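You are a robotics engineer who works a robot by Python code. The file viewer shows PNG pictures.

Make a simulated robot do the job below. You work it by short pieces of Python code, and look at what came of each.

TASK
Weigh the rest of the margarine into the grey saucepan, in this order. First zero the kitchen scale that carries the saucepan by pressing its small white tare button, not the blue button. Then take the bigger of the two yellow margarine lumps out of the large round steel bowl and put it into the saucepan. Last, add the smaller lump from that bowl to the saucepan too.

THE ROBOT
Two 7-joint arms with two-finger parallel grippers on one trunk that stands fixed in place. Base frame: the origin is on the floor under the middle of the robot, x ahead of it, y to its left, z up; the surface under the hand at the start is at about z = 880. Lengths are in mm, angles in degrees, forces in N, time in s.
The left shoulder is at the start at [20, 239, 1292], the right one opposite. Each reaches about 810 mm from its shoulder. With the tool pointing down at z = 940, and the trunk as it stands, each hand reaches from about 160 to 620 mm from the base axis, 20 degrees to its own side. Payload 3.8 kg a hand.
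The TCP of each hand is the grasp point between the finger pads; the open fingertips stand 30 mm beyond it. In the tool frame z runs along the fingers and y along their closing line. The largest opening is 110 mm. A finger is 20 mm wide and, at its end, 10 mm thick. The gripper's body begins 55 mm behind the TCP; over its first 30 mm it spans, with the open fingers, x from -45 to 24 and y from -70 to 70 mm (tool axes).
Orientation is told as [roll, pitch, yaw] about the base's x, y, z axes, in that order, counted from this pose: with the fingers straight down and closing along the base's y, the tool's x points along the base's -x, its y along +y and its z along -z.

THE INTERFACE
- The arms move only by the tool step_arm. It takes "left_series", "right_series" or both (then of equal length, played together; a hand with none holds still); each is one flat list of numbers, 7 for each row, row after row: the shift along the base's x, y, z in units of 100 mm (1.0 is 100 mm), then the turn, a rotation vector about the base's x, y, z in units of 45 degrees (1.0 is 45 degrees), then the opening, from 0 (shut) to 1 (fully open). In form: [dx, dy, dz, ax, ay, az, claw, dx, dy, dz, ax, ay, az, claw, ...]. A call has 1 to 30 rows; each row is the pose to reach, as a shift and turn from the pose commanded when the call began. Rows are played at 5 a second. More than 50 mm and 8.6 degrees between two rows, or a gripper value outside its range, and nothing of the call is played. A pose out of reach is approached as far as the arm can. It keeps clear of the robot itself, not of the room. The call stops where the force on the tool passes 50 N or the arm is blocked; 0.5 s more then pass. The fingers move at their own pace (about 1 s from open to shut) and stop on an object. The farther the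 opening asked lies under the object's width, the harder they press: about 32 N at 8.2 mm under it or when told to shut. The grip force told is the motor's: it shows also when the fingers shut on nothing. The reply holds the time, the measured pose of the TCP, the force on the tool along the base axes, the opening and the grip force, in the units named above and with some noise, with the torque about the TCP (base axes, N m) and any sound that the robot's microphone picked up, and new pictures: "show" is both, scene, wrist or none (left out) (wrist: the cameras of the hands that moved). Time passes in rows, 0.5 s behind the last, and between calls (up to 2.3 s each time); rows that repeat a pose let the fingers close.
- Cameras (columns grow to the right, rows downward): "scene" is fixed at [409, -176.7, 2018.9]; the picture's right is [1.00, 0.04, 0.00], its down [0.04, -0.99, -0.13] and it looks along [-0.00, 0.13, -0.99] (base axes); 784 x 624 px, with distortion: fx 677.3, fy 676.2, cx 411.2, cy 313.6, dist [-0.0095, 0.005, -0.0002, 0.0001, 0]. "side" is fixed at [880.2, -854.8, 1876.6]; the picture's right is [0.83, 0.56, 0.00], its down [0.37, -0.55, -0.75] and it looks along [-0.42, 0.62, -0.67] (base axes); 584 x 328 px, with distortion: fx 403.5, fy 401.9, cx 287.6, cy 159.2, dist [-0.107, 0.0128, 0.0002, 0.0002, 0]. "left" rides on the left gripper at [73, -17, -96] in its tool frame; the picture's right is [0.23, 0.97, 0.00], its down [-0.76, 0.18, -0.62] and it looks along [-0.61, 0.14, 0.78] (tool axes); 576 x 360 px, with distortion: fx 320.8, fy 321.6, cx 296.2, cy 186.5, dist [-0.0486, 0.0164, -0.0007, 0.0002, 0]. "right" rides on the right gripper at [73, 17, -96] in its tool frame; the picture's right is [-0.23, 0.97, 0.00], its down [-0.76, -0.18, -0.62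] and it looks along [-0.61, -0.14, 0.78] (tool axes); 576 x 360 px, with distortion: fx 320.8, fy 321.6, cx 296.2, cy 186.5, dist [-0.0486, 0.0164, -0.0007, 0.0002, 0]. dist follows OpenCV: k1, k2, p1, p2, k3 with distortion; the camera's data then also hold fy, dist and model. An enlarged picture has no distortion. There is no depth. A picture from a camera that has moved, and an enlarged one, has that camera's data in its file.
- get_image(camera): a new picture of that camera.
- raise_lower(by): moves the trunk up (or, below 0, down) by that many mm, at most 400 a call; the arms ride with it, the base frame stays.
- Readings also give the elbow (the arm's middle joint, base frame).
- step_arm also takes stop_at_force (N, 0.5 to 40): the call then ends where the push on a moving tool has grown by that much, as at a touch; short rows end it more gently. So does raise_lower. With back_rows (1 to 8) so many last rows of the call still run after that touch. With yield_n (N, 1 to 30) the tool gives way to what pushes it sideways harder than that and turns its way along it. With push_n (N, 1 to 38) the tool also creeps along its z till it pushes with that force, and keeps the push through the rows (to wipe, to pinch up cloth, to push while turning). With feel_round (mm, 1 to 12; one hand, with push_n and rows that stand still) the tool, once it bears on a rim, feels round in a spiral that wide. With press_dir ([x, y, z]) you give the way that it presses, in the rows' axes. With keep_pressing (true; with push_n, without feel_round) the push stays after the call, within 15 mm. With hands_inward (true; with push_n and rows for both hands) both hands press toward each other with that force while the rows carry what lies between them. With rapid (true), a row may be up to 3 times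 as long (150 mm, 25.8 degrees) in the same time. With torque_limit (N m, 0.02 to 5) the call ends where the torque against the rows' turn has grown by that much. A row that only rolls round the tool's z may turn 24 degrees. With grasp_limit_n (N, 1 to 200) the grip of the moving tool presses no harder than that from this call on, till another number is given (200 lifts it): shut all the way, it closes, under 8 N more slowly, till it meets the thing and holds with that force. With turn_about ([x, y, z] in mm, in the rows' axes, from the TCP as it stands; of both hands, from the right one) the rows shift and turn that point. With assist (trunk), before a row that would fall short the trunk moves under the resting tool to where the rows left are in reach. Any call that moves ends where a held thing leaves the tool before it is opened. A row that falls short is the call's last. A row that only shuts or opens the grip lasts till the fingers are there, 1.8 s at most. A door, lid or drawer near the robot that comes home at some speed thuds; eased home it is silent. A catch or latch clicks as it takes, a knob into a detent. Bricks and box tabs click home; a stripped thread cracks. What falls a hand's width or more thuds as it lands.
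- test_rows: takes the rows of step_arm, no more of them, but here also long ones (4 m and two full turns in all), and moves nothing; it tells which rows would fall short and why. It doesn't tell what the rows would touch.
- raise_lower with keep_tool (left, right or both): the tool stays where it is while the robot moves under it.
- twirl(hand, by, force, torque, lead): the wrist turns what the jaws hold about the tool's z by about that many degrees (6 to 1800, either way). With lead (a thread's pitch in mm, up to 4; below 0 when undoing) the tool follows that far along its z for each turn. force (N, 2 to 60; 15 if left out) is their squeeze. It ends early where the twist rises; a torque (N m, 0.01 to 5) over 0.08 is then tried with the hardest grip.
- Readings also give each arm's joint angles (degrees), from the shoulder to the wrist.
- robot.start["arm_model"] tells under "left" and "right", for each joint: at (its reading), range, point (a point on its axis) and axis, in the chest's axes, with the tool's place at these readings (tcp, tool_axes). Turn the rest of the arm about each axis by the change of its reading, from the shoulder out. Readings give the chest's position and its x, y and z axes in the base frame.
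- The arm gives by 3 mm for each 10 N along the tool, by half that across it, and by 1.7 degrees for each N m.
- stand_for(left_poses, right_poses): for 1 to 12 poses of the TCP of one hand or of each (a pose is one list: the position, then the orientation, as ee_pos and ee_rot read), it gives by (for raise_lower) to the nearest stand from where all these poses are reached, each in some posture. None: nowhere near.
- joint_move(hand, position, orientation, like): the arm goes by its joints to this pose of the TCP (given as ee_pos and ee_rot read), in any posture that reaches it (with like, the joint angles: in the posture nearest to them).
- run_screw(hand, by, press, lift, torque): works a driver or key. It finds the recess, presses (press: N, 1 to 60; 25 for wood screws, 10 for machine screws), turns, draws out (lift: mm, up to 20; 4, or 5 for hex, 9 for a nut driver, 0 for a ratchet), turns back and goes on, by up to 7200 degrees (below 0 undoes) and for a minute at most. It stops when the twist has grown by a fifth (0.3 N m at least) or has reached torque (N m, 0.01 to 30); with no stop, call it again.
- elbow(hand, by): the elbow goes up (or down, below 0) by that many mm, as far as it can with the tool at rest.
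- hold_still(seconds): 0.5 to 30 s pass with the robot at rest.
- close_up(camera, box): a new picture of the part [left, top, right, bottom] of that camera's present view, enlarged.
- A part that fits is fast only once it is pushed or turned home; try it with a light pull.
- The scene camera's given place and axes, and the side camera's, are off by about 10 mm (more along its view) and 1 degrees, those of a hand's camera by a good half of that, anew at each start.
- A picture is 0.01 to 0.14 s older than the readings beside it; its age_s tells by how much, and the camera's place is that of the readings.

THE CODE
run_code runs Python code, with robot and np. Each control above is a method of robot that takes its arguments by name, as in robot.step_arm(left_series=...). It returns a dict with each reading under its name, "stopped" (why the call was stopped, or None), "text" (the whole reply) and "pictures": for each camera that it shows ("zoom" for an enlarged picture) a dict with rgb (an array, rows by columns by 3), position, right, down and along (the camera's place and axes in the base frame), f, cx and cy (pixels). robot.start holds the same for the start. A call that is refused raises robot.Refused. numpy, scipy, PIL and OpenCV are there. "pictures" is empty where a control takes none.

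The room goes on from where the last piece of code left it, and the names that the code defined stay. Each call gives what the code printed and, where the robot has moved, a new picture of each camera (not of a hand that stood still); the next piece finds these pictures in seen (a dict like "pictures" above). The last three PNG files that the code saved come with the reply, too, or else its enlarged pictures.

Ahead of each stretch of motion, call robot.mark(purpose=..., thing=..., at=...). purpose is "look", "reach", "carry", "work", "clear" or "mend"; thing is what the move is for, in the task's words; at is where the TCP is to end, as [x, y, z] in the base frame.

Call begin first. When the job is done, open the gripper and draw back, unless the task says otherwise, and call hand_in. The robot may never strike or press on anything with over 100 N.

Request:
begin()

```text
The code runs in /workdir/runs/start0.
clock: 0.0
left_ee_pos: [450.1, 55.3, 1248.5]
left_ee_rot: [-0.1, 0.0, 0.0]
left_contact_force: [-0.3, 0.2, -0.4]
left_torque: [-0.02, 0.0, -0.01]
left_grip_width: 110.0
left_grasp_force: 0.1
left_joint angles: [103.5, 19.3, -82.8, 87.2, -77.5, 102.1, -110.0]
left_elbow: [325.7, 321.1, 1368.4]
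right_ee_pos: [362.5, -214.9, 1293.0]
right_ee_rot: [0.0, 0.0, 0.0]
right_contact_force: [-0.7, -0.7, -0.1]
right_torque: [0.03, -0.02, -0.01]
right_grip_width: 109.9
right_grasp_force: 0.2
right_joint angles: [102.4, 47.6, -68.9, 112.6, -69.2, 113.9, -109.0]
right_elbow: [249.3, -455.3, 1355.1]
trunk travel left (down, up): [-389.0, 181.0]
chest position: [-0.4, 0.9, 1292.3]
chest axes: [[1.0, -0.0002, 0.0], [0.0002, 1.0, 0.0], [0.0, 0.0, 1.0]]
at 0 s; pictures: scene, right, left, side
```

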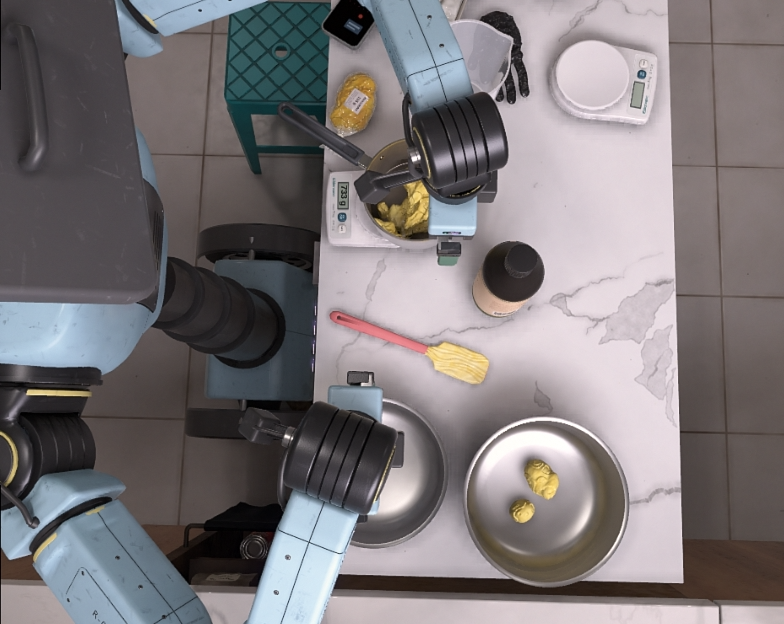

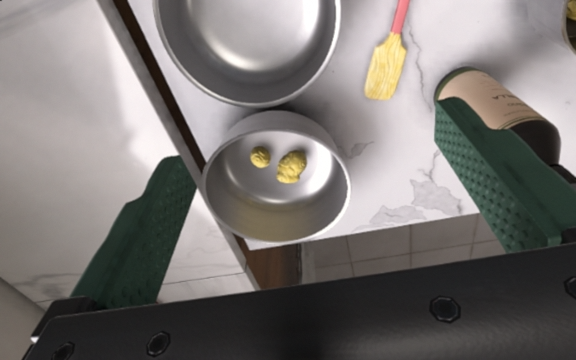

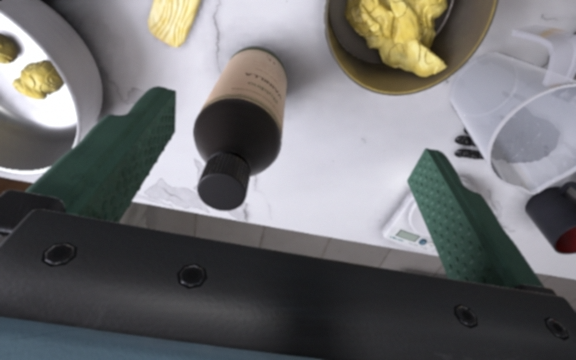

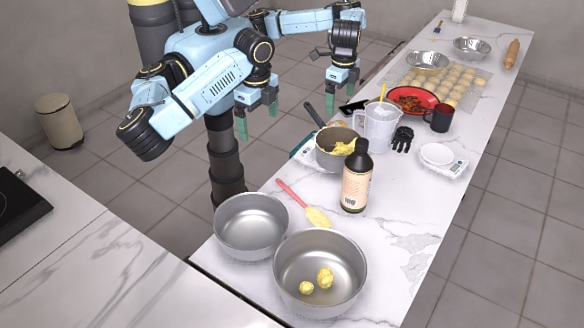

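```python
from PIL import Image
print(robot.start.keys())
for k,v in robot.start['pictures'].items():
    print(k,{a:(b if a!='rgb' else b.shape) for a,b in v.items()})
print(robot.start['arm_model'])
r=robot.close_up(camera='scene',box=[310,130,470,270])
print(r['text'])
z1=r['pictures']['zoom']; print({a:(b if a!='rgb' else b.shape) for a,b in z1.items()})
r=robot.close_up(camera='scene',box=[450,405,645,600]); z2=r['pictures']['zoom']
r=robot.close_up(camera='side',box=[275,90,395,190]); z3=r['pictures']['zoom']
```

```text
dict_keys(['stopped', 'text', 'clock', 'left_ee_pos', 'left_ee_rot', 'left_contact_force', 'left_torque', 'left_grip_width', 'left_grasp_force', 'left_joint angles', 'left_elbow', 'right_ee_pos', 'right_ee_rot', 'right_contact_force', 'right_torque', 'right_grip_width', 'right_grasp_force', 'right_joint angles', 'right_elbow', 'trunk travel left (down, up)', 'chest position', 'chest axes', 'pictures', 'arm_model'])
scene {'position': array([ 409. , -176.7, 2018.9]), 'right': array([0.9993, 0.0362, 0.    ]), 'down': array([ 0.0359, -0.9907, -0.1311]), 'along': array([-0.0047,  0.131 , -0.9914]), 'f': 677.3, 'cx': 411.2, 'cy': 313.6, 'fy': 676.2, 'dist': array([-0.0095,  0.005 , -0.0002,  0.0001,  0.    ]), 'model': 'radial', 'age_s': 0.02, 'rgb': (624, 784, 3)}
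right {'position': array([ 290.5, -196.8, 1388.1]), 'right': array([ 2.293e-01,  9.734e-01, -3.000e-04]), 'down': array([ 0.7616, -0.1792,  0.6227]), 'along': array([ 0.6062, -0.143 , -0.7824]), 'f': 320.8, 'cx': 296.2, 'cy': 186.5, 'fy': 321.6, 'dist': array([-0.0486,  0.0164, -0.0007,  0.0002,  0.    ]), 'model': 'radial', 'age_s': 0.039, 'rgb': (360, 576, 3)}
left {'position': array([ 378.5,   38.4, 1344.1]), 'right': array([-0.2272,  0.9739, -0.0013]), 'down': array([0.7606, 0.1783, 0.6242]), 'along': array([ 0.6081,  0.1408, -0.7813]), 'f': 320.8, 'cx': 296.2, 'cy': 186.5, 'fy': 321.6, 'dist': array([-0.0486,  0.0164, -0.0007,  0.0002,  0.    ]), 'model': 'radial', 'age_s': 0.036, 'rgb': (360, 576, 3)}
side {'position': array([ 880.2, -854.8, 1876.6]), 'right': array([0.8297, 0.5582, 0.    ]), 'down': array([ 0.3717, -0.5526, -0.746 ]), 'along': array([-0.4164,  0.619 , -0.666 ]), 'f': 403.5, 'cx': 287.6, 'cy': 159.2, 'fy': 401.9, 'dist': array([-0.107 ,  0.0128,  0.0002,  0.0002,  0.    ]), 'model': 'radial', 'age_s': 0.047, 'rgb': (328, 584, 3)}
{'left': {'at': [103.55, 19.33, -82.76, 87.18, -77.54, 102.12, -110.0], 'range': [[-66.0, 170.0], [-23.0, 147.0], [-147.0, 147.0], [2.0, 144.0], [-164.0, 164.0], [-115.0, 115.0], [-172.0, 172.0]], 'point': [[20.0, 169.8, 0.0], [20.0, 238.8, 0.0], [108.7, 270.8, 21.4], [324.3, 317.8, 77.2], [382.9, 241.5, 103.4], [450.5, 55.5, 145.9], [450.5, 55.5, 90.9]], 'axis': [[0.0, -1.0, 0.0], [-0.2343, 0.0, 0.9722], [-0.9174, -0.3309, -0.2211], [0.2729, -0.1189, -0.9547], [-0.3344, 0.9187, -0.2101], [0.9397, 0.3421, 0.0], [0.0, 0.0001, 1.0]], 'slides': [False, False, False, False, False, False, False], 'tcp': [450.5, 55.5, -44.1], 'tool_axes': [[-1.0, -0.0001, 0.0], [-0.0001, 1.0, -0.0001], [0.0, -0.0001, -1.0]]}, 'right': {'at': [102.4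, 47.62, -68.92, 112.55, -69.15, 113.93, -109.0], 'range': [[-66.0, 170.0], [-23.0, 147.0], [-147.0, 147.0], [2.0, 144.0], [-164.0, 164.0], [-115.0, 115.0], [-172.0, 172.0]], 'point': [[20.0, -169.8, 0.0], [20.0, -238.8, 0.0], [83.7, -310.3, 14.0], [249.9, -458.4, 61.4], [303.0, -389.1, 109.7], [363.3, -214.2, 191.8], [363.2, -214.2, 136.8]], 'axis': [[0.0, -1.0, 0.0], [0.2147, 0.0, -0.9767], [0.6583, -0.7387, 0.1447], [-0.4599, -0.2425, 0.8542], [0.2978, 0.8642, 0.4056], [-0.9454, 0.3258, 0.0001], [-0.0001, 0.0, -1.0]], 'slides': [False, False, False, False, False, False, False], 'tcp': [363.2, -214.2, 1.8], 'tool_axes': [[-1.0, 0.0002, 0.0001], [0.0002, 1.0, 0.0], [-0.0001, 0.0, -1.0]]}}
4.49 times; it has an f, cx and cy of its own
{'position': array([ 409. , -176.7, 2018.9]), 'right': array([0.9993, 0.0362, 0.    ]), 'down': array([ 0.0359, -0.9907, -0.1311]), 'along': array([-0.0047,  0.131 , -0.9914]), 'f': 3038.8, 'cx': 487.1, 'cy': 825.4, 'age_s': 0.02, 'rgb': (630, 784, 3)}
at 0 s; pictures: 002_zoom.png, 003_zoom.png, 004_zoom.png
```

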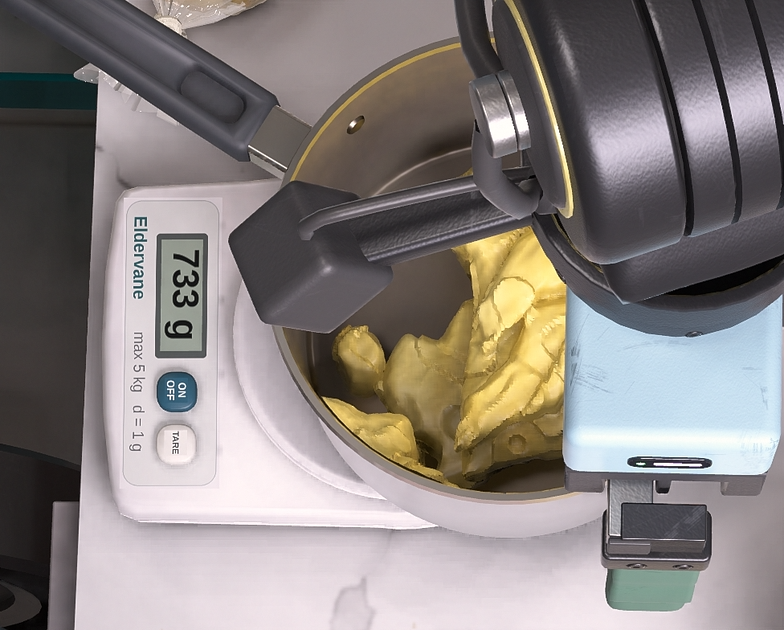

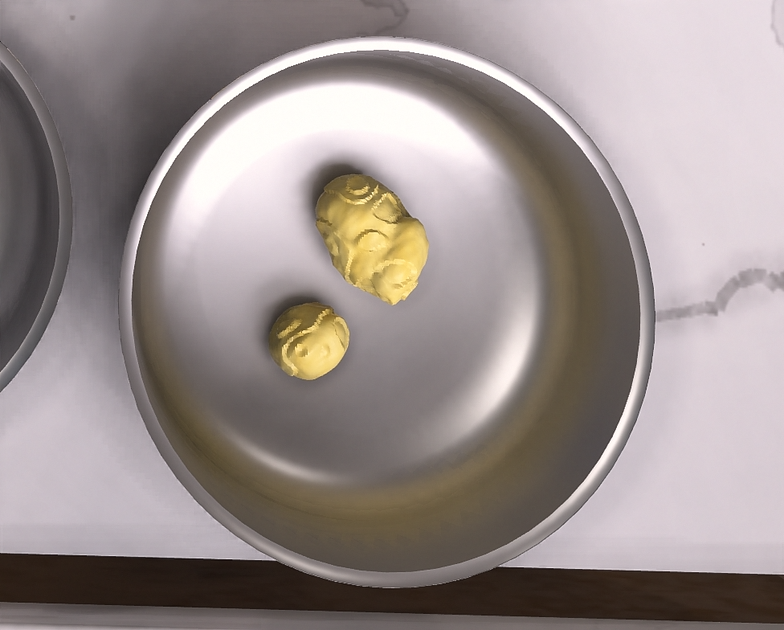

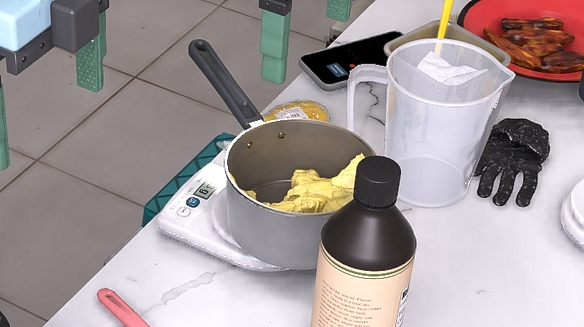

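```python
import cv2
from scipy.spatial.transform import Rotation as Rot
def ray(c,u,v):
    fx=c['f']; fy=c.get('fy',fx)
    if 'dist' in c:
        K=np.array([[fx,0,c['cx']],[0,fy,c['cy']],[0,0,1.]])
        x,y=cv2.undistortPoints(np.array([[[u,v]]],float),K,np.array(c['dist'],float))[0,0]
    else:
        x,y=(u-c['cx'])/fx,(v-c['cy'])/fy
    d=x*np.array(c['right'])+y*np.array(c['down'])+np.array(c['along'])
    return np.array(c['position'],float),d/np.linalg.norm(d)
def atz(c,u,v,z):
    o,d=ray(c,u,v); return o+d*(z-o[2])/d[2]
def proj(c,P):
    P=np.atleast_2d(P)-np.array(c['position'])
    q=np.stack([P@c['right'],P@c['down'],P@c['along']],1)
    x,y=q[:,0]/q[:,2],q[:,1]/q[:,2]
    if 'dist' in c:
        k1,k2,p1,p2,k3=c['dist']; r2=x*x+y*y; s=1+k1*r2+k2*r2**2+k3*r2**3
        x,y=x*s+2*p1*x*y+p2*(r2+2*x*x), y*s+p1*(r2+2*y*y)+2*p2*x*y
    return np.stack([c['f']*x+c['cx'],c.get('fy',c['f'])*y+c['cy']],1)
def tri(*obs):
    A=np.zeros((3,3));b=np.zeros(3);rs=[]
    for c,u,v in obs:
        o,d=ray(c,u,v);M=np.eye(3)-np.outer(d,d);A+=M;b+=M@o;rs.append((o,M))
    P=np.linalg.solve(A,b)
    return P.round(1),[round(float(np.linalg.norm(M@(P-o))),1) for o,M in rs]
S=robot.start['pictures']
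print('tare',tri((z1,176,443),(z3,184,211)))
print('onoff',tri((z1,176,391),(z3,192,201)))
z4=robot.close_up(camera='side',box=[260,220,380,325])['pictures']['zoom']
z5=robot.close_up(camera='right',box=[190,100,370,250])['pictures']['zoom']
z6=robot.close_up(camera='left',box=[0,0,160,190])['pictures']['zoom']
```

```text
tare (array([283.3, 120.6, 880.6]), [5.4, 5.4])
onoff (array([282. , 140.8, 880.9]), [5.1, 5.1])
at 0 s; pictures: 005_zoom.png, 006_zoom.png, 007_zoom.png
```

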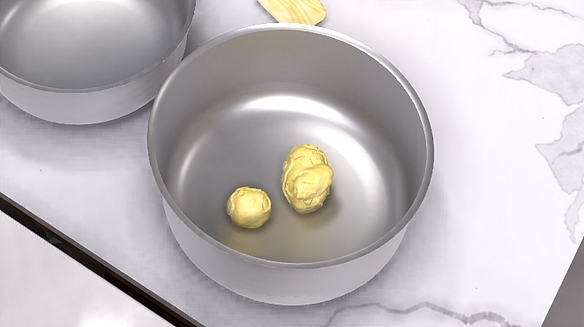

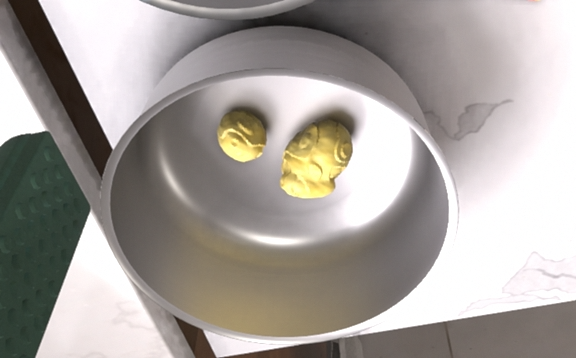

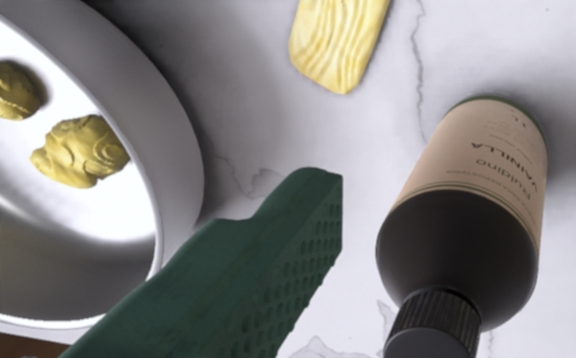

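```python
print('small',tri((z2,310,341),(z4,249,207),(z5,242,135)),tri((z2,310,341),(z5,242,135)),tri((z4,249,207),(z5,242,135)),tri((z2,310,341),(z4,249,207)))
print('big',tri((z2,372,238),(z4,307,178),(z5,316,159),(z6,82,150)),tri((z5,316,159),(z6,82,150)))
print('cap',tri((S['scene'],523,260),(z3,378,166),(S['left'],222,190)))
def ortho(c,x0,x1,y0,y1,z,s=1.5):
    xs=np.arange(x0,x1,1/s); ys=np.arange(y1,y0,-1/s)
    X,Y=np.meshgrid(xs,ys); P=np.stack([X.ravel(),Y.ravel(),np.full(X.size,z)],1)
    uv=proj(c,P).reshape(*X.shape,2).astype(np.float32)
    return cv2.remap(np.ascontiguousarray(c['rgb']),uv[...,0],uv[...,1],cv2.INTER_CUBIC)
za=robot.close_up(camera='scene',box=[310,180,700,470])['pictures']['zoom']
zb=robot.close_up(camera='side',box=[250,150,480,300])['pictures']['zoom']
zc=robot.close_up(camera='right',box=[280,0,576,240])['pictures']['zoom']
zd=robot.close_up(camera='left',box=[80,0,480,250])['pictures']['zoom']
ims=[ortho(c,250,900,-260,200,880,1.1) for c in (za,zb,zc,zd)]
Image.fromarray(np.vstack([np.hstack(ims[:2]),np.hstack(ims[2:])])).save('o.png')
```

```text
small (array([ 597.5, -342. ,  879.9]), [3.3, 0.2, 3.5]) (array([ 597.6, -342. ,  879.8]), [3.4, 3.4]) (array([ 597.9, -340. ,  878.5]), [1.6, 1.6]) (array([ 597.2, -344.2,  882.7]), [1.2, 1.2])
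big (array([ 626.5, -290.4,  887.9]), [1.7, 1.9, 5.3, 4.2]) (array([ 616.2, -282.3,  904.1]), [1.4, 1.4])
cap (array([ 552.3,   16.6, 1141.2]), [2.4, 1.4, 1.2])
at 0 s; pictures: o.png
```

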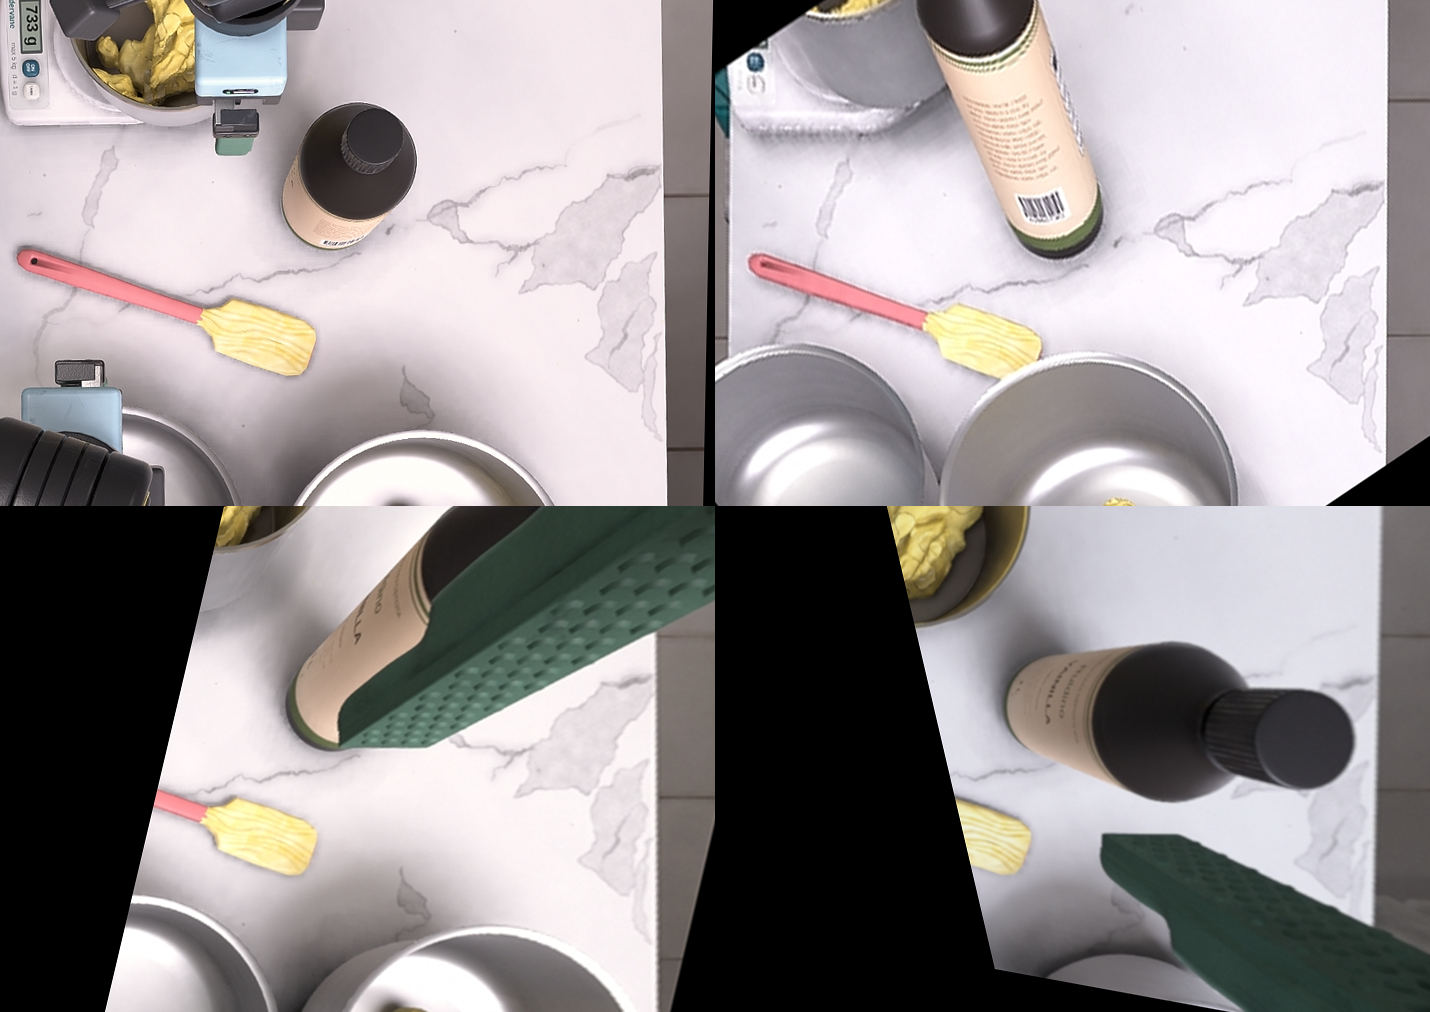

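```python
def o2w(px,py,x0=250,y1=200,s=1.1,z=880): return np.array([x0+px/s,y1-py/s,z])
def prep(im):
    g=cv2.cvtColor(im,cv2.COLOR_RGB2GRAY).astype(np.float32)
    return cv2.GaussianBlur(g,(0,0),1.5)-cv2.GaussianBlur(g,(0,0),7)
G=[prep(i) for i in ims]
cams4=[('scene',za),('side',zb),('right',zc),('left',zd)]
pts={'A':((442,217),[1]),'B':((530,280),[1,2]),'C':((600,352),[1,2,3]),'D':((415,392),[2]),'F':((108,160),[1]),'F2':((92,215),[1]),'G':((618,300),[1,2,3]),'H':((632,385),[1,2]),'I':((620,180),[1]),'J':((300,268),[1,2]),'K':((255,275),[1,2]),'L':((505,255),[1,2])}
OBS={}
for n,((x,y),cs) in pts.items():
    h=20;T=G[0][y-h:y+h+1,x-h:x+h+1]
    OBS[n]=[('scene',za,*proj(za,o2w(x,y))[0])]
    for k in cs:
        w=42;R_=cv2.matchTemplate(G[k][y-w:y+w+1,x-w:x+w+1],T,cv2.TM_CCOEFF_NORMED)
        _,m,_,l=cv2.minMaxLoc(R_);dx,dy=l[0]-(w-h),l[1]-(w-h)
        print(n,cams4[k][0],round(m,2),dx,dy)
        if m>0.7: OBS[n].append((cams4[k][0],cams4[k][1],*proj(cams4[k][1],o2w(x+dx,y+dy))[0]))
ze=robot.close_up(camera='side',box=[220,60,380,150])['pictures']['zoom']
zf=robot.close_up(camera='scene',box=[440,0,680,140])['pictures']['zoom']
zg=robot.close_up(camera='left',box=[350,100,576,260])['pictures']['zoom']
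```

```text
A side 0.98 12 14
B side 0.99 9 13
B right 0.98 -5 -1
C side 0.99 7 12
C right 0.99 -7 -2
C left 0.89 -5 -1
D right 0.96 -3 -5
F side 0.94 19 13
F2 side 0.98 19 11
G side 0.97 7 14
G right 0.96 -7 -1
G left 0.26 -4 2
H side 0.97 6 12
H right 0.95 -9 -3
I side 0.99 9 16
J side 0.69 22 10
J right 0.85 6 -5
K side 0.93 14 11
K right 0.96 2 -6
L side 0.99 10 13
L right 0.99 -4 -1
at 0 s; pictures: 012_zoom.png, 013_zoom.png, 014_zoom.png
```

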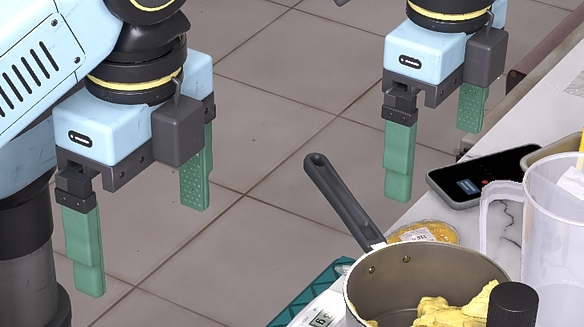

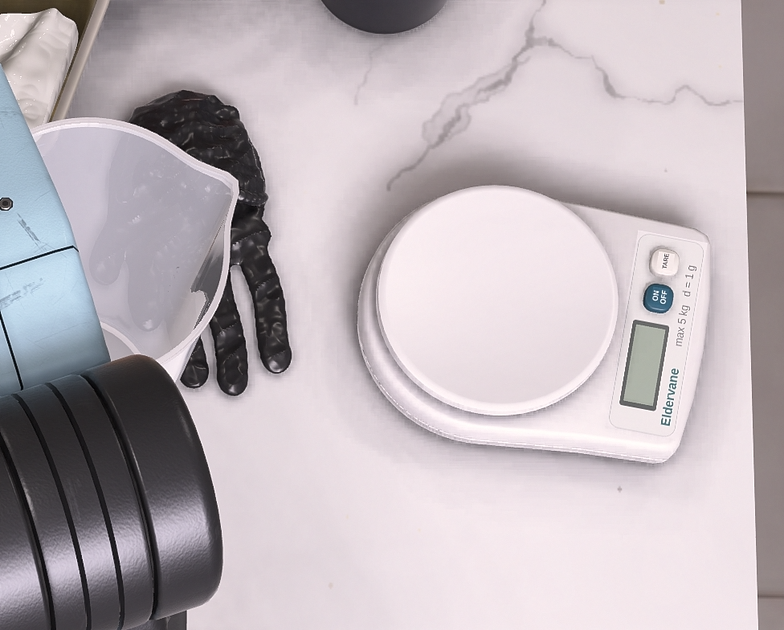

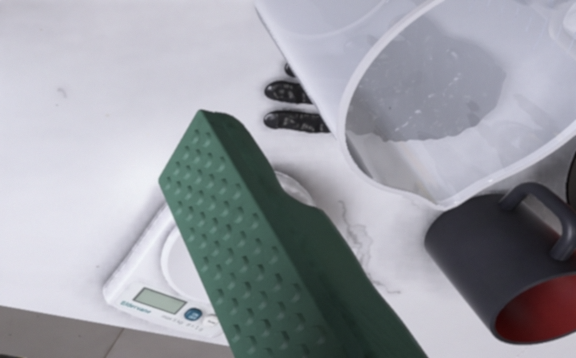

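```python
from scipy.optimize import least_squares
R0=np.diag([-1.,1,-1])
def toolR(rot): return Rot.from_euler('xyz',rot,degrees=True).as_matrix()@R0
CAL={n:np.zeros(6) for n in ('scene','side','left','right')}
def fix(n,c,cal=None):
    p=(cal or CAL)[n]; c=dict(c)
    M=np.stack([c['right'],c['down'],c['along']],1)
    c['position']=np.array(c['position'])+M@p[:3]
    M=M@Rot.from_rotvec(np.radians(p[3:])).as_matrix()
    c['right'],c['down'],c['along']=M.T
    return c
FREE={'small':[('scene',z2,310,341),('side',z4,249,207),('right',z5,242,135)],
 'cap':[('scene',za,*proj(za,o2w(375,137))[0]),('side',z3,378,167),('left',zd,*proj(zd,o2w(1303-715,738-506))[0])],
 'tare':[('scene',z1,175,442),('side',z3,184,210)],
 'on':[('scene',z1,176,391),('side',z3,192,201)],
 'on2':[('scene',zf,659,297),('left',zg,193.5,315)],
 'disp2':[('scene',zf,644.5,364),('left',zg,160,301)],
 'dot':[('scene',zf,620,489),('left',zg,62,93)],
}
st=robot.start
def tp(h,r,v): return np.array(r[h+'_ee_pos'])+toolR(r[h+'_ee_rot'])@np.array(v,float)
KNOWN=[('side',ze,87,294,tp('right',st,[0,-65,30])),('side',ze,192,209,tp('right',st,[0,55,30])),('side',ze,396,200,tp('left',st,[0,-65,30])),('side',ze,466.5,131,tp('left',st,[0,55,30]))]
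for k in KNOWN: print(k[2:4],proj(k[1],k[4]))
print(proj(zg,[tp('left',st,[10,55,30]),tp('left',st,[-10,55,30])]),proj(z6,[tp('left',st,[10,-55,30]),tp('left',st,[-10,-55,30])]))
print(proj(z1,[tp('left',st,[10,-65,30]),tp('left',st,[-10,-65,30])]))
def bundle(zprior=(880,4),verbose=True):
    names=list(CAL); pl=[k for k in OBS if len(OBS[k])>1]; fr=list(FREE)
    x0=np.concatenate([np.concatenate([CAL[n] for n in names]),[880]]+[atz(*OBS[k][0][1:],880)[:2] for k in pl]+[tri(*[o[1:] for o in FREE[k]])[0] for k in fr])
    def unpack(x):
        cal={n:x[6*i:6*i+6] for i,n in enumerate(names)}; zt=x[24]
        P={k:np.array([*x[25+2*i:27+2*i],zt]) for i,k in enumerate(pl)}; b=25+2*len(pl)
        P.update({k:x[b+3*i:b+3*i+3] for i,k in enumerate(fr)}); return cal,zt,P
    def err(cal,n,c,u,v,P):
        c=fix(n,c,cal); return (proj(c,P)[0]-[u,v])/c['f']*np.linalg.norm(P-c['position'])
    def f(x):
        cal,zt,P=unpack(x); r=[[(zt-zprior[0])/zprior[1]]]
        for n in names:
            s=1 if n in('scene','side') else .55
            r.append(cal[n]/(s*np.array([6,6,10,.6,.6,.6])))
        for k in pl:
            for o in OBS[k]: r.append(err(cal,*o,P[k])/0.8)
        for k in fr:
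            for o in FREE[k]: r.append(err(cal,*o,P[k])/0.8)
        for o in KNOWN: r.append(err(cal,*o)/1.5)
        return np.concatenate(r)
    s=least_squares(f,x0,loss='soft_l1'); cal,zt,P=unpack(s.x)
    if verbose:
        print('cost',s.cost,'zt',zt); [print(n,cal[n].round(2)) for n in names]; [print(k,P[k].round(1),[np.linalg.norm(err(cal,*o,P[k])).round(1) for o in FREE[k]]) for k in fr]
    return cal,zt,P
CAL,zt,PP=bundle()
```

```text
(87, 294) [[ 87.0230201 283.1650615]]
(192, 209) [[189.86383279 197.92634982]]
(396, 200) [[391.9864125  188.30026228]]
(466.5, 131) [[462.58086025 120.32512421]]
[[184.26108547 103.05001962]
 [143.41151159 177.33383868]] [[335.25024905 179.0237828 ]
 [336.159944   256.38664538]]
[[625.48996337 604.10171868]
 [700.02239193 606.75321087]]
cost 106.47895440873037 zt 880.286845091444
scene [ 6.12 -9.86 18.58 -0.44 -0.05  0.61]
side [ 2.36 -2.23  5.81  0.35 -0.21 -0.02]
left [ -1.63 -12.21 -25.21  -5.89   0.93  11.33]
right [-3.13 -0.3  -1.43 -0.37 -0.01 -0.18]
small [ 593.2 -339.2  893.7] [np.float64(0.5), np.float64(0.3), np.float64(0.2)]
cap [ 550.5   13.5 1153.6] [np.float64(1.8), np.float64(1.1), np.float64(1.1)]
tare [290.3 111.6 907.3] [np.float64(0.4), np.float64(0.4)]
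on [289.5 130.7 906.9] [np.float64(0.1), np.float64(0.1)]
on2 [ 725.8  296.4 1098.2] [np.float64(0.2), np.float64(0.2)]
disp2 [ 722.5  272.8 1087.1] [np.float64(1.5), np.float64(2.2)]
dot [847.3 385.5 667.9] [np.float64(2.5), np.float64(22.6)]
at 0 s; pictures: none, as the robot has not moved
```

```python
FREE['dot']=[('scene',zf,620,489),('left',zg,97,270)]
KNOWN+= [('left',zg,179,144.5,tp('left',st,[0,55,30])),('left',z6,342.5,212,tp('left',st,[0,-55,30]))]
CAL={n:np.zeros(6) for n in CAL}
CAL,zt,PP=bundle()
def fitcircle(obs,init):
    def f(p):
        r=[]
        for n,c,uvs in obs:
            c=fix(n,c)
            for u,v in uvs: r.append(np.linalg.norm(atz(c,u,v,p[2])[:2]-p[:2])-p[3])
        return r
    s=least_squares(f,init); return s.x.round(1),np.abs(s.fun).max().round(1)
print('bowl',fitcircle([('scene',z2,[(119,310),(385,37),(655,315),(390,588)]),('side',z4,[(147,140),(290,23),(434,150),(295,268)]),('right',z5,[(102,205),(275,69),(458,210),(285,342)])],[620,-320,990,125]))
print('pan',fitcircle([('scene',z1,[(273,300),(330,110),(440,42),(330,435),(500,503)]),('side',z3,[(224,162),(295,119),(295,215),(365,143)]),('left',S['left'],[(324,20),(400,95),(497,5),(350,76),(462,68)])],[400,170,1000,85]))
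print('big',tri((fix('scene',z2),372,238),(fix('side',z4),307,178),(fix('right',z5),316,159),(fix('left',z6),82,150)))
print('handle end',tri((fix('scene',S['scene']),284,108),(fix('side',z3),198,45)))
```

```text
cost 11.393190186497094 zt 879.6249832417079
scene [ 2.47 -4.2  18.69 -0.05  0.09  0.69]
side [ 0.59  0.1   7.63  0.48 -0.12 -0.02]
left [-2.65  0.38  1.31  0.04  0.13 -0.17]
right [-2.42 -1.29 -1.98 -0.31  0.01 -0.05]
small [ 591.9 -337.8  892.4] [np.float64(0.5), np.float64(0.1), np.float64(0.4)]
cap [ 549.2   16.  1150.1] [np.float64(0.2), np.float64(0.1), np.float64(0.1)]
tare [289.3 113.9 906.5] [np.float64(0.4), np.float64(0.5)]
on [288.6 133.1 906.1] [np.float64(0.0), np.float64(0.0)]
on2 [788.6 390.8 918.4] [np.float64(0.2), np.float64(0.2)]
disp2 [781.3 355.4 915.6] [np.float64(0.2), np.float64(0.2)]
dot [772.7 294.8 899.2] [np.float64(0.3), np.float64(0.3)]
bowl (array([ 611.9, -308.3,  985.4,  121.6]), np.float64(1.0))
pan (array([411.9, 155.6, 998.5,  83.7]), np.float64(3.8))
big (array([ 621.6, -286.5,  898.5]), [0.4, 0.4, 1.4, 1.6])
handle end (array([ 204.8,  274.4, 1010.7]), [0.1, 0.1])
at 0 s; pictures: none, as the robot has not moved
```

```python
OBS['dot']=FREE.pop('dot')
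CAL,zt,PP=bundle()
from scipy.interpolate import CubicSpline, PchipInterpolator
CMD={h:[np.array(st[h+'_ee_pos'],float),Rot.identity(),1.0] for h in ('left','right')}
def E(r): return r if isinstance(r,Rot) else Rot.from_euler('xyz',r,degrees=True)
def plan(h,wps,step=38,astep=7,start=None,nmin=3):
    p0,r0,g0=start or CMD[h]
    Q=[np.r_[0,0,0,0,0,0,g0]]+[np.r_[np.array(p)-p0,np.degrees((E(r)*r0.inv()).as_rotvec()),g] for p,r,g in wps]
    Q=np.array(Q); d=np.diff(Q,axis=0)
    s=np.r_[0,np.cumsum(np.maximum(np.maximum(np.linalg.norm(d[:,:3],axis=1)/step,np.linalg.norm(d[:,3:6],axis=1)/astep),1e-3))]
    F=PchipInterpolator(s,Q)
    for n in range(nmin,31):
        t=(np.arange(n)+.5); w=np.minimum(1,np.minimum(t,n-t)/2.5); u=np.cumsum(w)/w.sum()
        q=F(u*s[-1]); dq=np.diff(np.vstack([Q[0],q]),axis=0)
        if np.linalg.norm(dq[:,:3],axis=1).max()<=step and np.linalg.norm(dq[:,3:6],axis=1).max()<=astep: break
    q[:,:3]/=100;q[:,3:6]/=45;q[:,6]=np.clip(q[:,6],0,1)
    return q
def go(h,wps,step=38,astep=7,nmin=3,**kw):
    q=plan(h,wps,step,astep,nmin=nmin)
    r=robot.step_arm(**{h+'_series':q.ravel().tolist()},**kw)
    if r['stopped']: CMD[h]=[np.array(r[h+'_ee_pos'],float),E(r[h+'_ee_rot']),wps[-1][2]]
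    else: CMD[h]=[np.array(wps[-1][0],float),E(wps[-1][1]),wps[-1][2]]
    print(len(q),'rows');print(r['text']);return r
def test(h,wps,**kw):
    print(robot.test_rows(**{h+'_series':plan(h,wps,**kw).ravel().tolist()})['text'])
rp=[0,-20,0]; Rp=toolR(rp)
edge=np.array([289,109,906.]); tcp_press=edge-Rp@np.array([10,0,30]); print(tcp_press)
test('left',[([320,95,1100],[0,-15,0],0.1),(tcp_press+[0,0,50],rp,0),(tcp_press,rp,0)])
for rr in ([0,0,-64],(Rot.from_euler('y',-10,degrees=True)*E([0,0,-64])),(Rot.from_euler('y',-15,degrees=True)*E([0,0,-64]))):
    test('right',[([600,-285,1050],rr,.6),([620,-286,915],rr,.6)])
print(robot.stand_for(right_poses=[[622,-286,915,0,0,-64],[592,-338,915,0,0,-30],[412,156,970,0,0,0]])['text'])
test('right',[([400,0,1100],[0,0,0],.6),([412,156,1080],[0,0,0],.6),([412,156,970],[0,0,0],.6)])
```

```text
cost 14.20362346113604 zt 879.9840661343554
scene [ 1.45 -4.09 18.26 -0.04  0.15  0.74]
side [-0.39  0.83  7.55  0.52 -0.07 -0.01]
left [-2.15  1.28  2.04  0.48  0.05 -1.06]
right [-2.34 -1.24 -2.26 -0.31 -0.01  0.01]
small [ 591.9 -337.8  892.5] [np.float64(0.5), np.float64(0.1), np.float64(0.5)]
cap [ 549.2   16.3 1149.9] [np.float64(0.3), np.float64(0.2), np.float64(0.2)]
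tare [289.6 114.2 906.7] [np.float64(0.4), np.float64(0.5)]
on [288.9 133.5 906.4] [np.float64(0.0), np.float64(0.0)]
on2 [796.5 401.9 898.2] [np.float64(0.1), np.float64(0.1)]
disp2 [788.8 365.  896.3] [np.float64(0.2), np.float64(0.2)]
[288.13632191 109.         937.61098006]
every row is in reach
right hand would fall short: row 22, 23, 24 (row 22: the arm is stretched; short by 5.0 mm and 0.0 degrees; the last pose is in reach with the trunk moved by -50.0 mm; with assist the robot looks for a place from which the rows are in reach)
every row is in reach
every row is in reach
by: None
right hand would fall short: row 11, 12, 13, 14, 15, 16, 17, 18, 19, 20, 21, 22 (row 11: the arm would meet the other arm; short by 20.0 mm and 0.0 degrees; another posture of the arm reaches the last pose; with assist the robot looks for a place from which the rows are in reach)
at 0 s; pictures: scene, side
```

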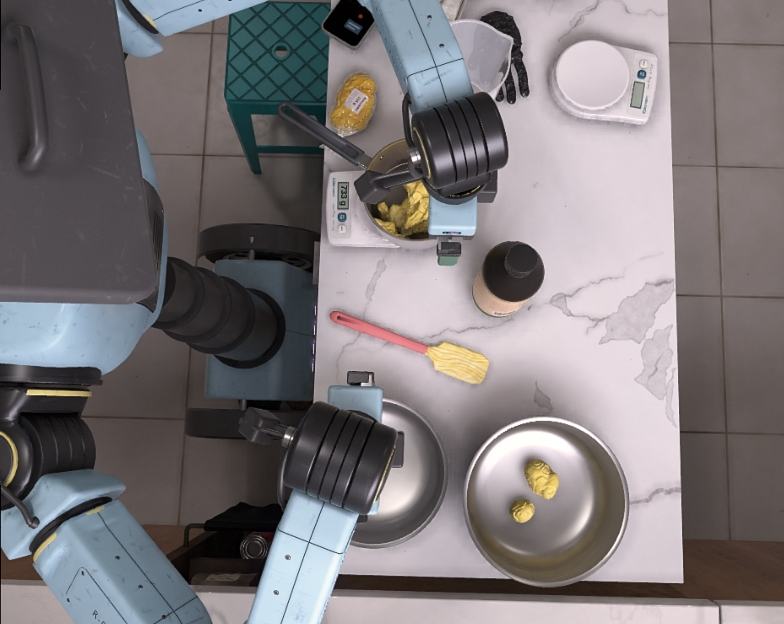

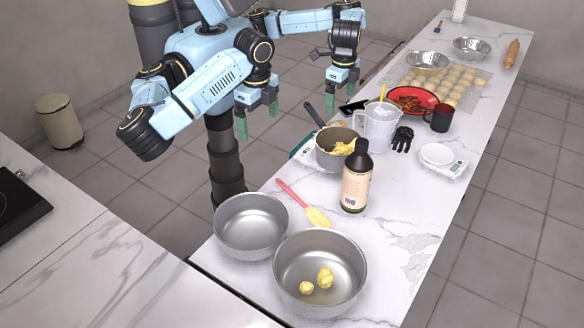

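```python
pre=tcp_press+[0,0,50]
robot.mark(purpose='reach',thing='small white tare button',at=pre.tolist())
r=go('left',[([320,97,1110],[0,-15,0],0.15),(pre,rp,0)],show='both')
zl=robot.close_up(camera='left',box=[170,40,450,240])['pictures']['zoom']
zs=robot.close_up(camera='scene',box=[310,130,470,270])['pictures']['zoom']
zi=robot.close_up(camera='side',box=[270,105,370,180])['pictures']['zoom']
```

```text
12 rows
clock: 2.9
left_ee_pos: [290.3, 108.8, 986.5]
left_ee_rot: [-0.2, -20.2, 0.4]
left_contact_force: [-1.4, -0.2, -0.1]
left_torque: [0.0, -0.01, 0.02]
left_grip_width: 0.1
left_grasp_force: 24.7
left_joint angles: [79.1, 33.2, -110.5, 139.0, -135.3, 87.4, -67.9]
left_elbow: [296.0, 392.7, 1226.7]
right_ee_pos: [362.4, -214.9, 1293.1]
right_ee_rot: [0.0, 0.0, 0.0]
right_contact_force: [-0.4, 0.0, 0.3]
right_torque: [-0.05, -0.01, -0.02]
right_grip_width: 109.9
right_grasp_force: 0.1
right_joint angles: [102.4, 47.6, -68.9, 112.6, -69.2, 113.9, -109.0]
right_elbow: [249.3, -455.3, 1355.1]
left joints allow a turn about the tool's z of: [140.0, -280.0]
trunk travel left (down, up): [-389.0, 181.0]
chest position: [-0.5, 0.9, 1292.4]
chest axes: [[1.0, 0.0, 0.0001], [0.0, 1.0, 0.0], [-0.0001, 0.0, 1.0]]
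at 3 s; pictures: scene, left, side, 023_zoom.png, 024_zoom.png, 025_zoom.png
```

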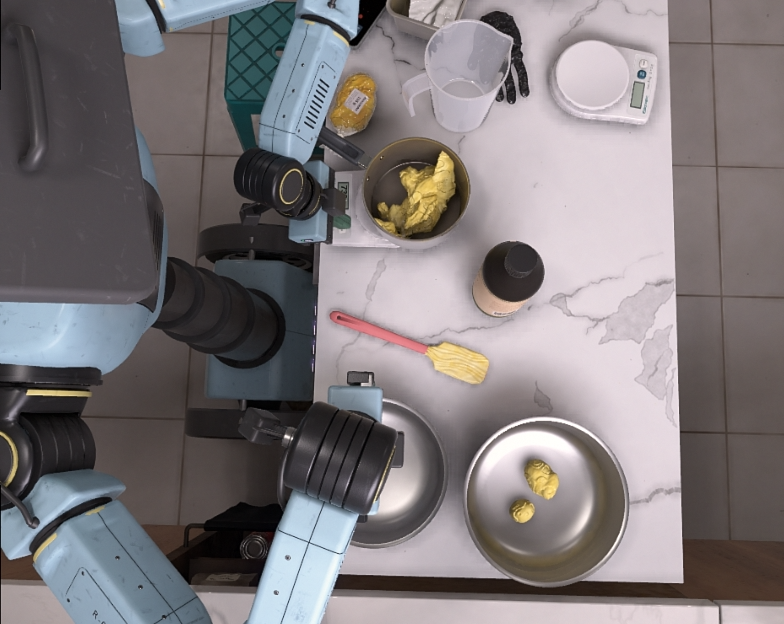

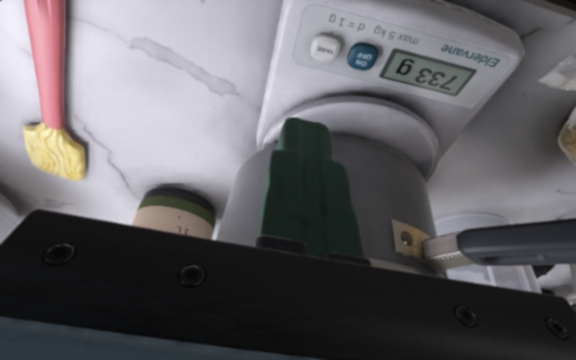

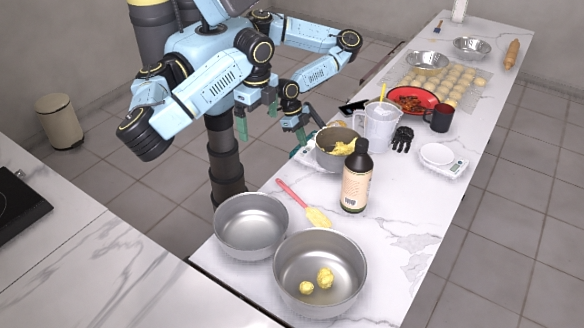

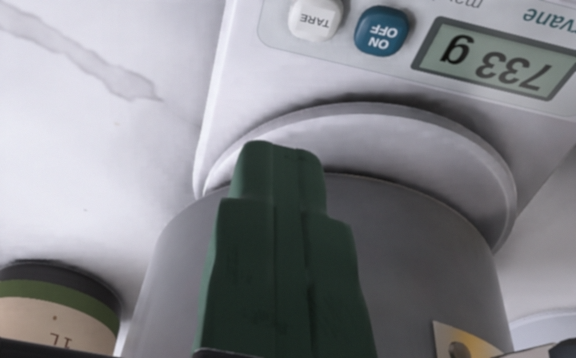

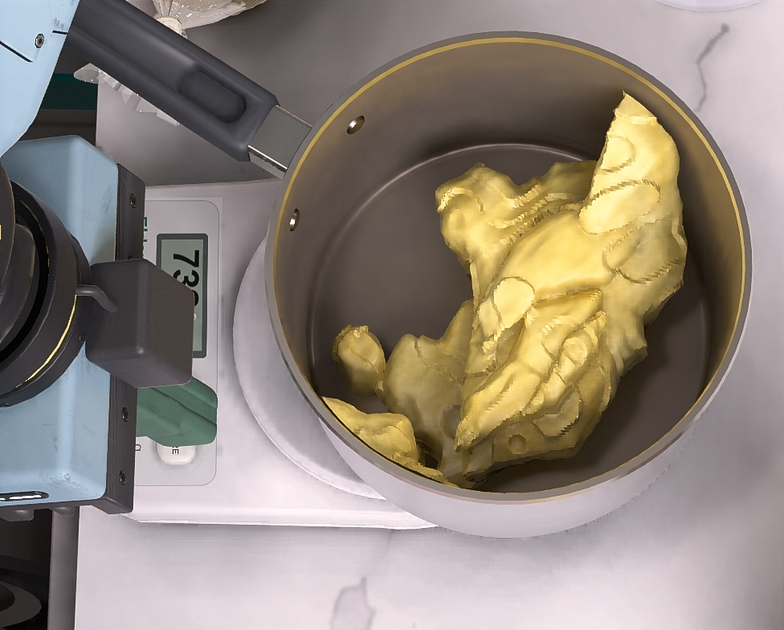

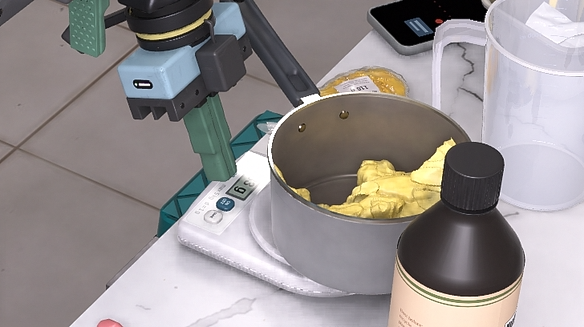

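```python
r1=r; L1=seen['left']
zl2=robot.close_up(camera='left',box=[260,0,500,150])['pictures']['zoom']
for n,c,P in [('left',zl,tp('left',r1,[10,0,30])),('scene',zs,tp('left',r1,[-10,0,30])),('side',zi,tp('left',r1,[0,-10,30])),('left',zl2,PP['tare']),('left',zl2,PP['on'])]:
    print(n,proj(fix(n,c),P),proj(c,P))
print(L1['position'],r1['pictures']['left']['position'],zl2['position'],tp('left',r1,[73,-17,-96]))
print(S['left']['position'],tp('left',st,[73,-17,-96]))
a=ortho(fix('scene',za),250,550,-130,150,880,2);b=ortho(fix('left',L1),250,550,-130,150,880,2)
Image.fromarray(np.hstack([a,b])).save('o.png');Image.fromarray(zl2['rgb']).resize((1152,720),Image.BICUBIC).save('p.png')
```

```text
left [[285.12102722 147.91001777]] [[274.30079934 149.61700961]]
scene [[217.81618924 417.65971508]] [[239.29477437 411.66310996]]
side [[215.82860934 181.95903917]] [[213.03787213 167.38151914]]
left [[161.0742124  129.68282724]] [[145.38957818 130.89190034]]
left [[245.9502214  148.75632921]] [[229.98734317 148.14003043]]
[ 190.2   91.7 1050.7] [ 190.2   91.7 1050.7] [ 190.2   91.7 1050.7] [ 188.73991293   91.4257653  1051.44370395]
[ 378.5   38.4 1344.1] [ 377.1          38.46757742 1344.52952437]
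at 3 s; pictures: o.png, p.png
```

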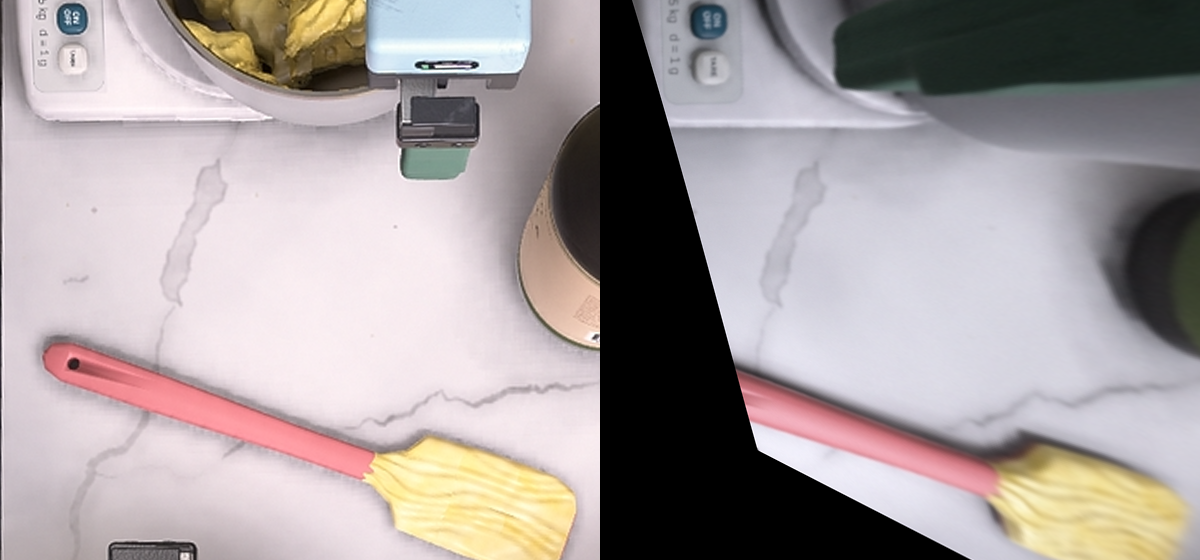

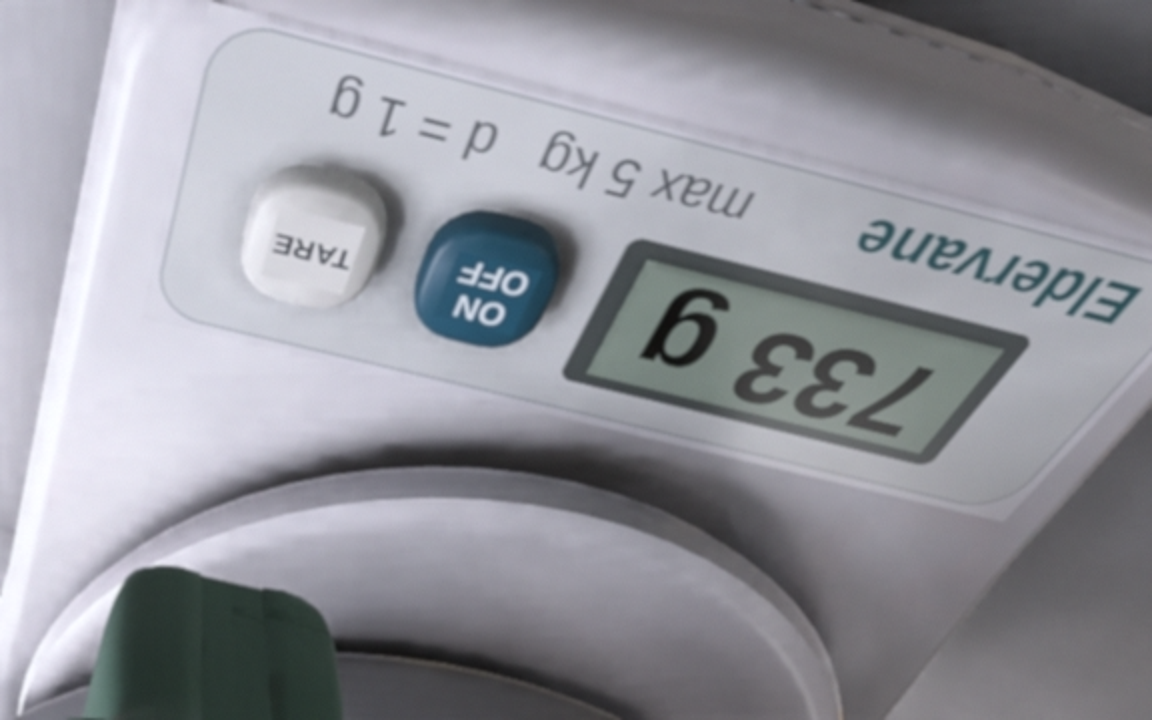

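```python
FREE['tare'].append(('left',zl2,155.5,125));FREE['on'].append(('left',zl2,243,147))
KNOWN.append(('left',zl,285,145,tp('left',r1,[10,0,30])))
CAL,zt,PP=bundle()
tgt=PP['tare']+[0,-3.5,0]-Rp@np.array([9,0,30]); print(tgt)
d=tgt-pre
robot.mark(purpose='work',thing='small white tare button',at=tgt.tolist())
zz=[-5,-10,-15,-20,-25,-30,-35,-40,-43]+list(np.arange(-45,-58,-1.5))
rows=[[d[0]*min(1,-z/30)/100,d[1]*min(1,-z/30)/100,z/100,0,0,0,0] for z in zz]
rows+=[[d[0]/100,d[1]/100,(zz[-1]+u)/100,0,0,0,0] for u in (12,35)]
r=robot.step_arm(left_series=np.ravel(rows).tolist(),stop_at_force=4,back_rows=2,show='both');print(r['text'])
```

```text
cost 14.667696866581162 zt 879.8214916822044
scene [ 1.54 -4.99 17.6  -0.12  0.15  0.69]
side [ 0.81  0.11  5.85  0.47 -0.13 -0.02]
left [-1.93  1.57  2.12  0.51  0.   -1.1 ]
right [-2.83 -1.03 -2.19 -0.35 -0.01 -0.05]
small [ 592.5 -338.6  892.5] [np.float64(0.5), np.float64(0.1), np.float64(0.4)]
cap [ 549.5   16.2 1149.8] [np.float64(0.4), np.float64(0.2), np.float64(0.3)]
tare [289.5 113.2 906.5] [np.float64(0.2), np.float64(0.7), np.float64(0.4)]
on [288.9 132.7 906.3] [np.float64(0.1), np.float64(0.1), np.float64(0.1)]
on2 [796.3 401.4 898.2] [np.float64(0.1), np.float64(0.1)]
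disp2 [788.6 364.6 896.3] [np.float64(0.2), np.float64(0.2)]
[287.65567678 109.719401   937.76539414]
clock: 7.5
left_ee_pos: [287.6, 109.1, 969.9]
left_ee_rot: [-0.3, -20.2, 0.3]
left_contact_force: [-0.4, -0.1, 0.0]
left_torque: [0.01, 0.02, -0.02]
left_grip_width: 0.1
left_grasp_force: 25.3
left_joint angles: [76.9, 33.2, -112.1, 138.0, -138.5, 86.6, -67.8]
left_elbow: [293.5, 392.6, 1216.9]
right_ee_pos: [362.4, -214.7, 1293.0]
right_ee_rot: [0.0, 0.0, 0.0]
right_contact_force: [0.0, -0.9, -0.3]
right_torque: [0.01, 0.0, 0.01]
right_grip_width: 109.9
right_grasp_force: 0.0
right_joint angles: [102.4, 47.6, -68.9, 112.6, -69.2, 113.9, -109.0]
right_elbow: [249.3, -455.3, 1355.1]
left joints allow a turn about the tool's z of: [140.0, -280.0]
a touch in row 16; it went on from row 19
trunk travel left (down, up): [-389.0, 181.0]
chest position: [-0.5, 1.0, 1292.3]
chest axes: [[1.0, 0.0, 0.0], [0.0, 1.0, -0.0001], [0.0, 0.0001, 1.0]]
heard: click
at 7 s; pictures: scene, left, side
```

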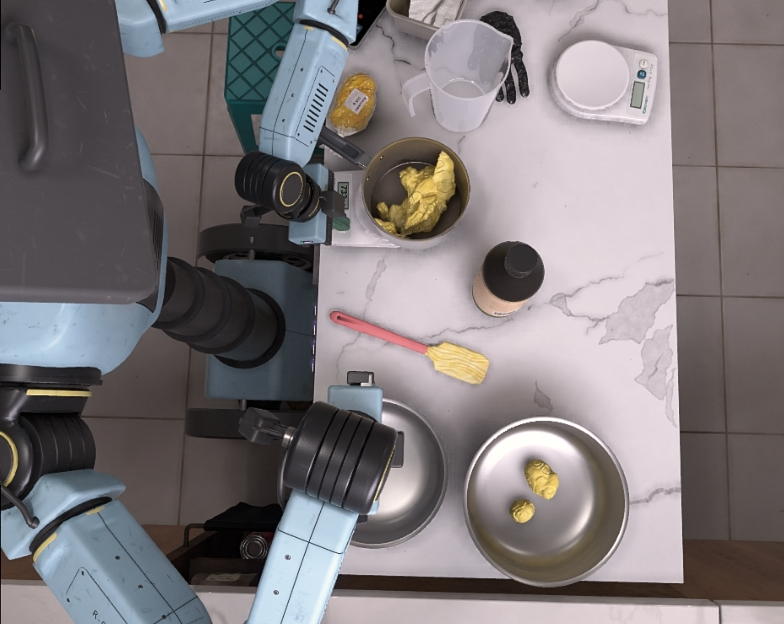

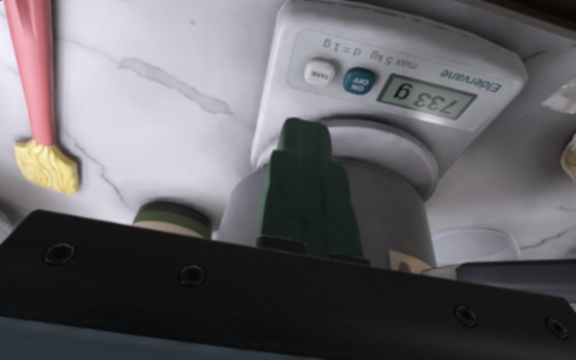

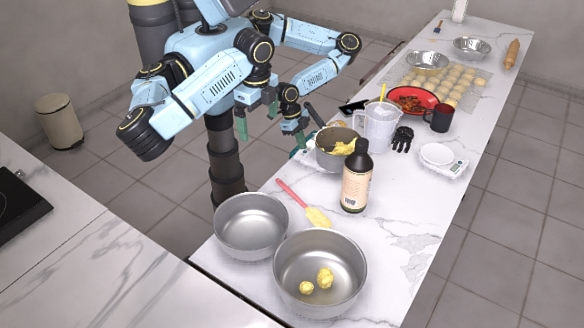

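```python
r2=r
CMD['left']=[np.array(r['left_ee_pos'],float),E(rp),0]
r=robot.close_up(camera='left',box=[260,10,500,160]);print(r['text'])
```

```text
2.33 times; it has an f, cx and cy of its own
at 7 s; pictures: 030_zoom.png
```

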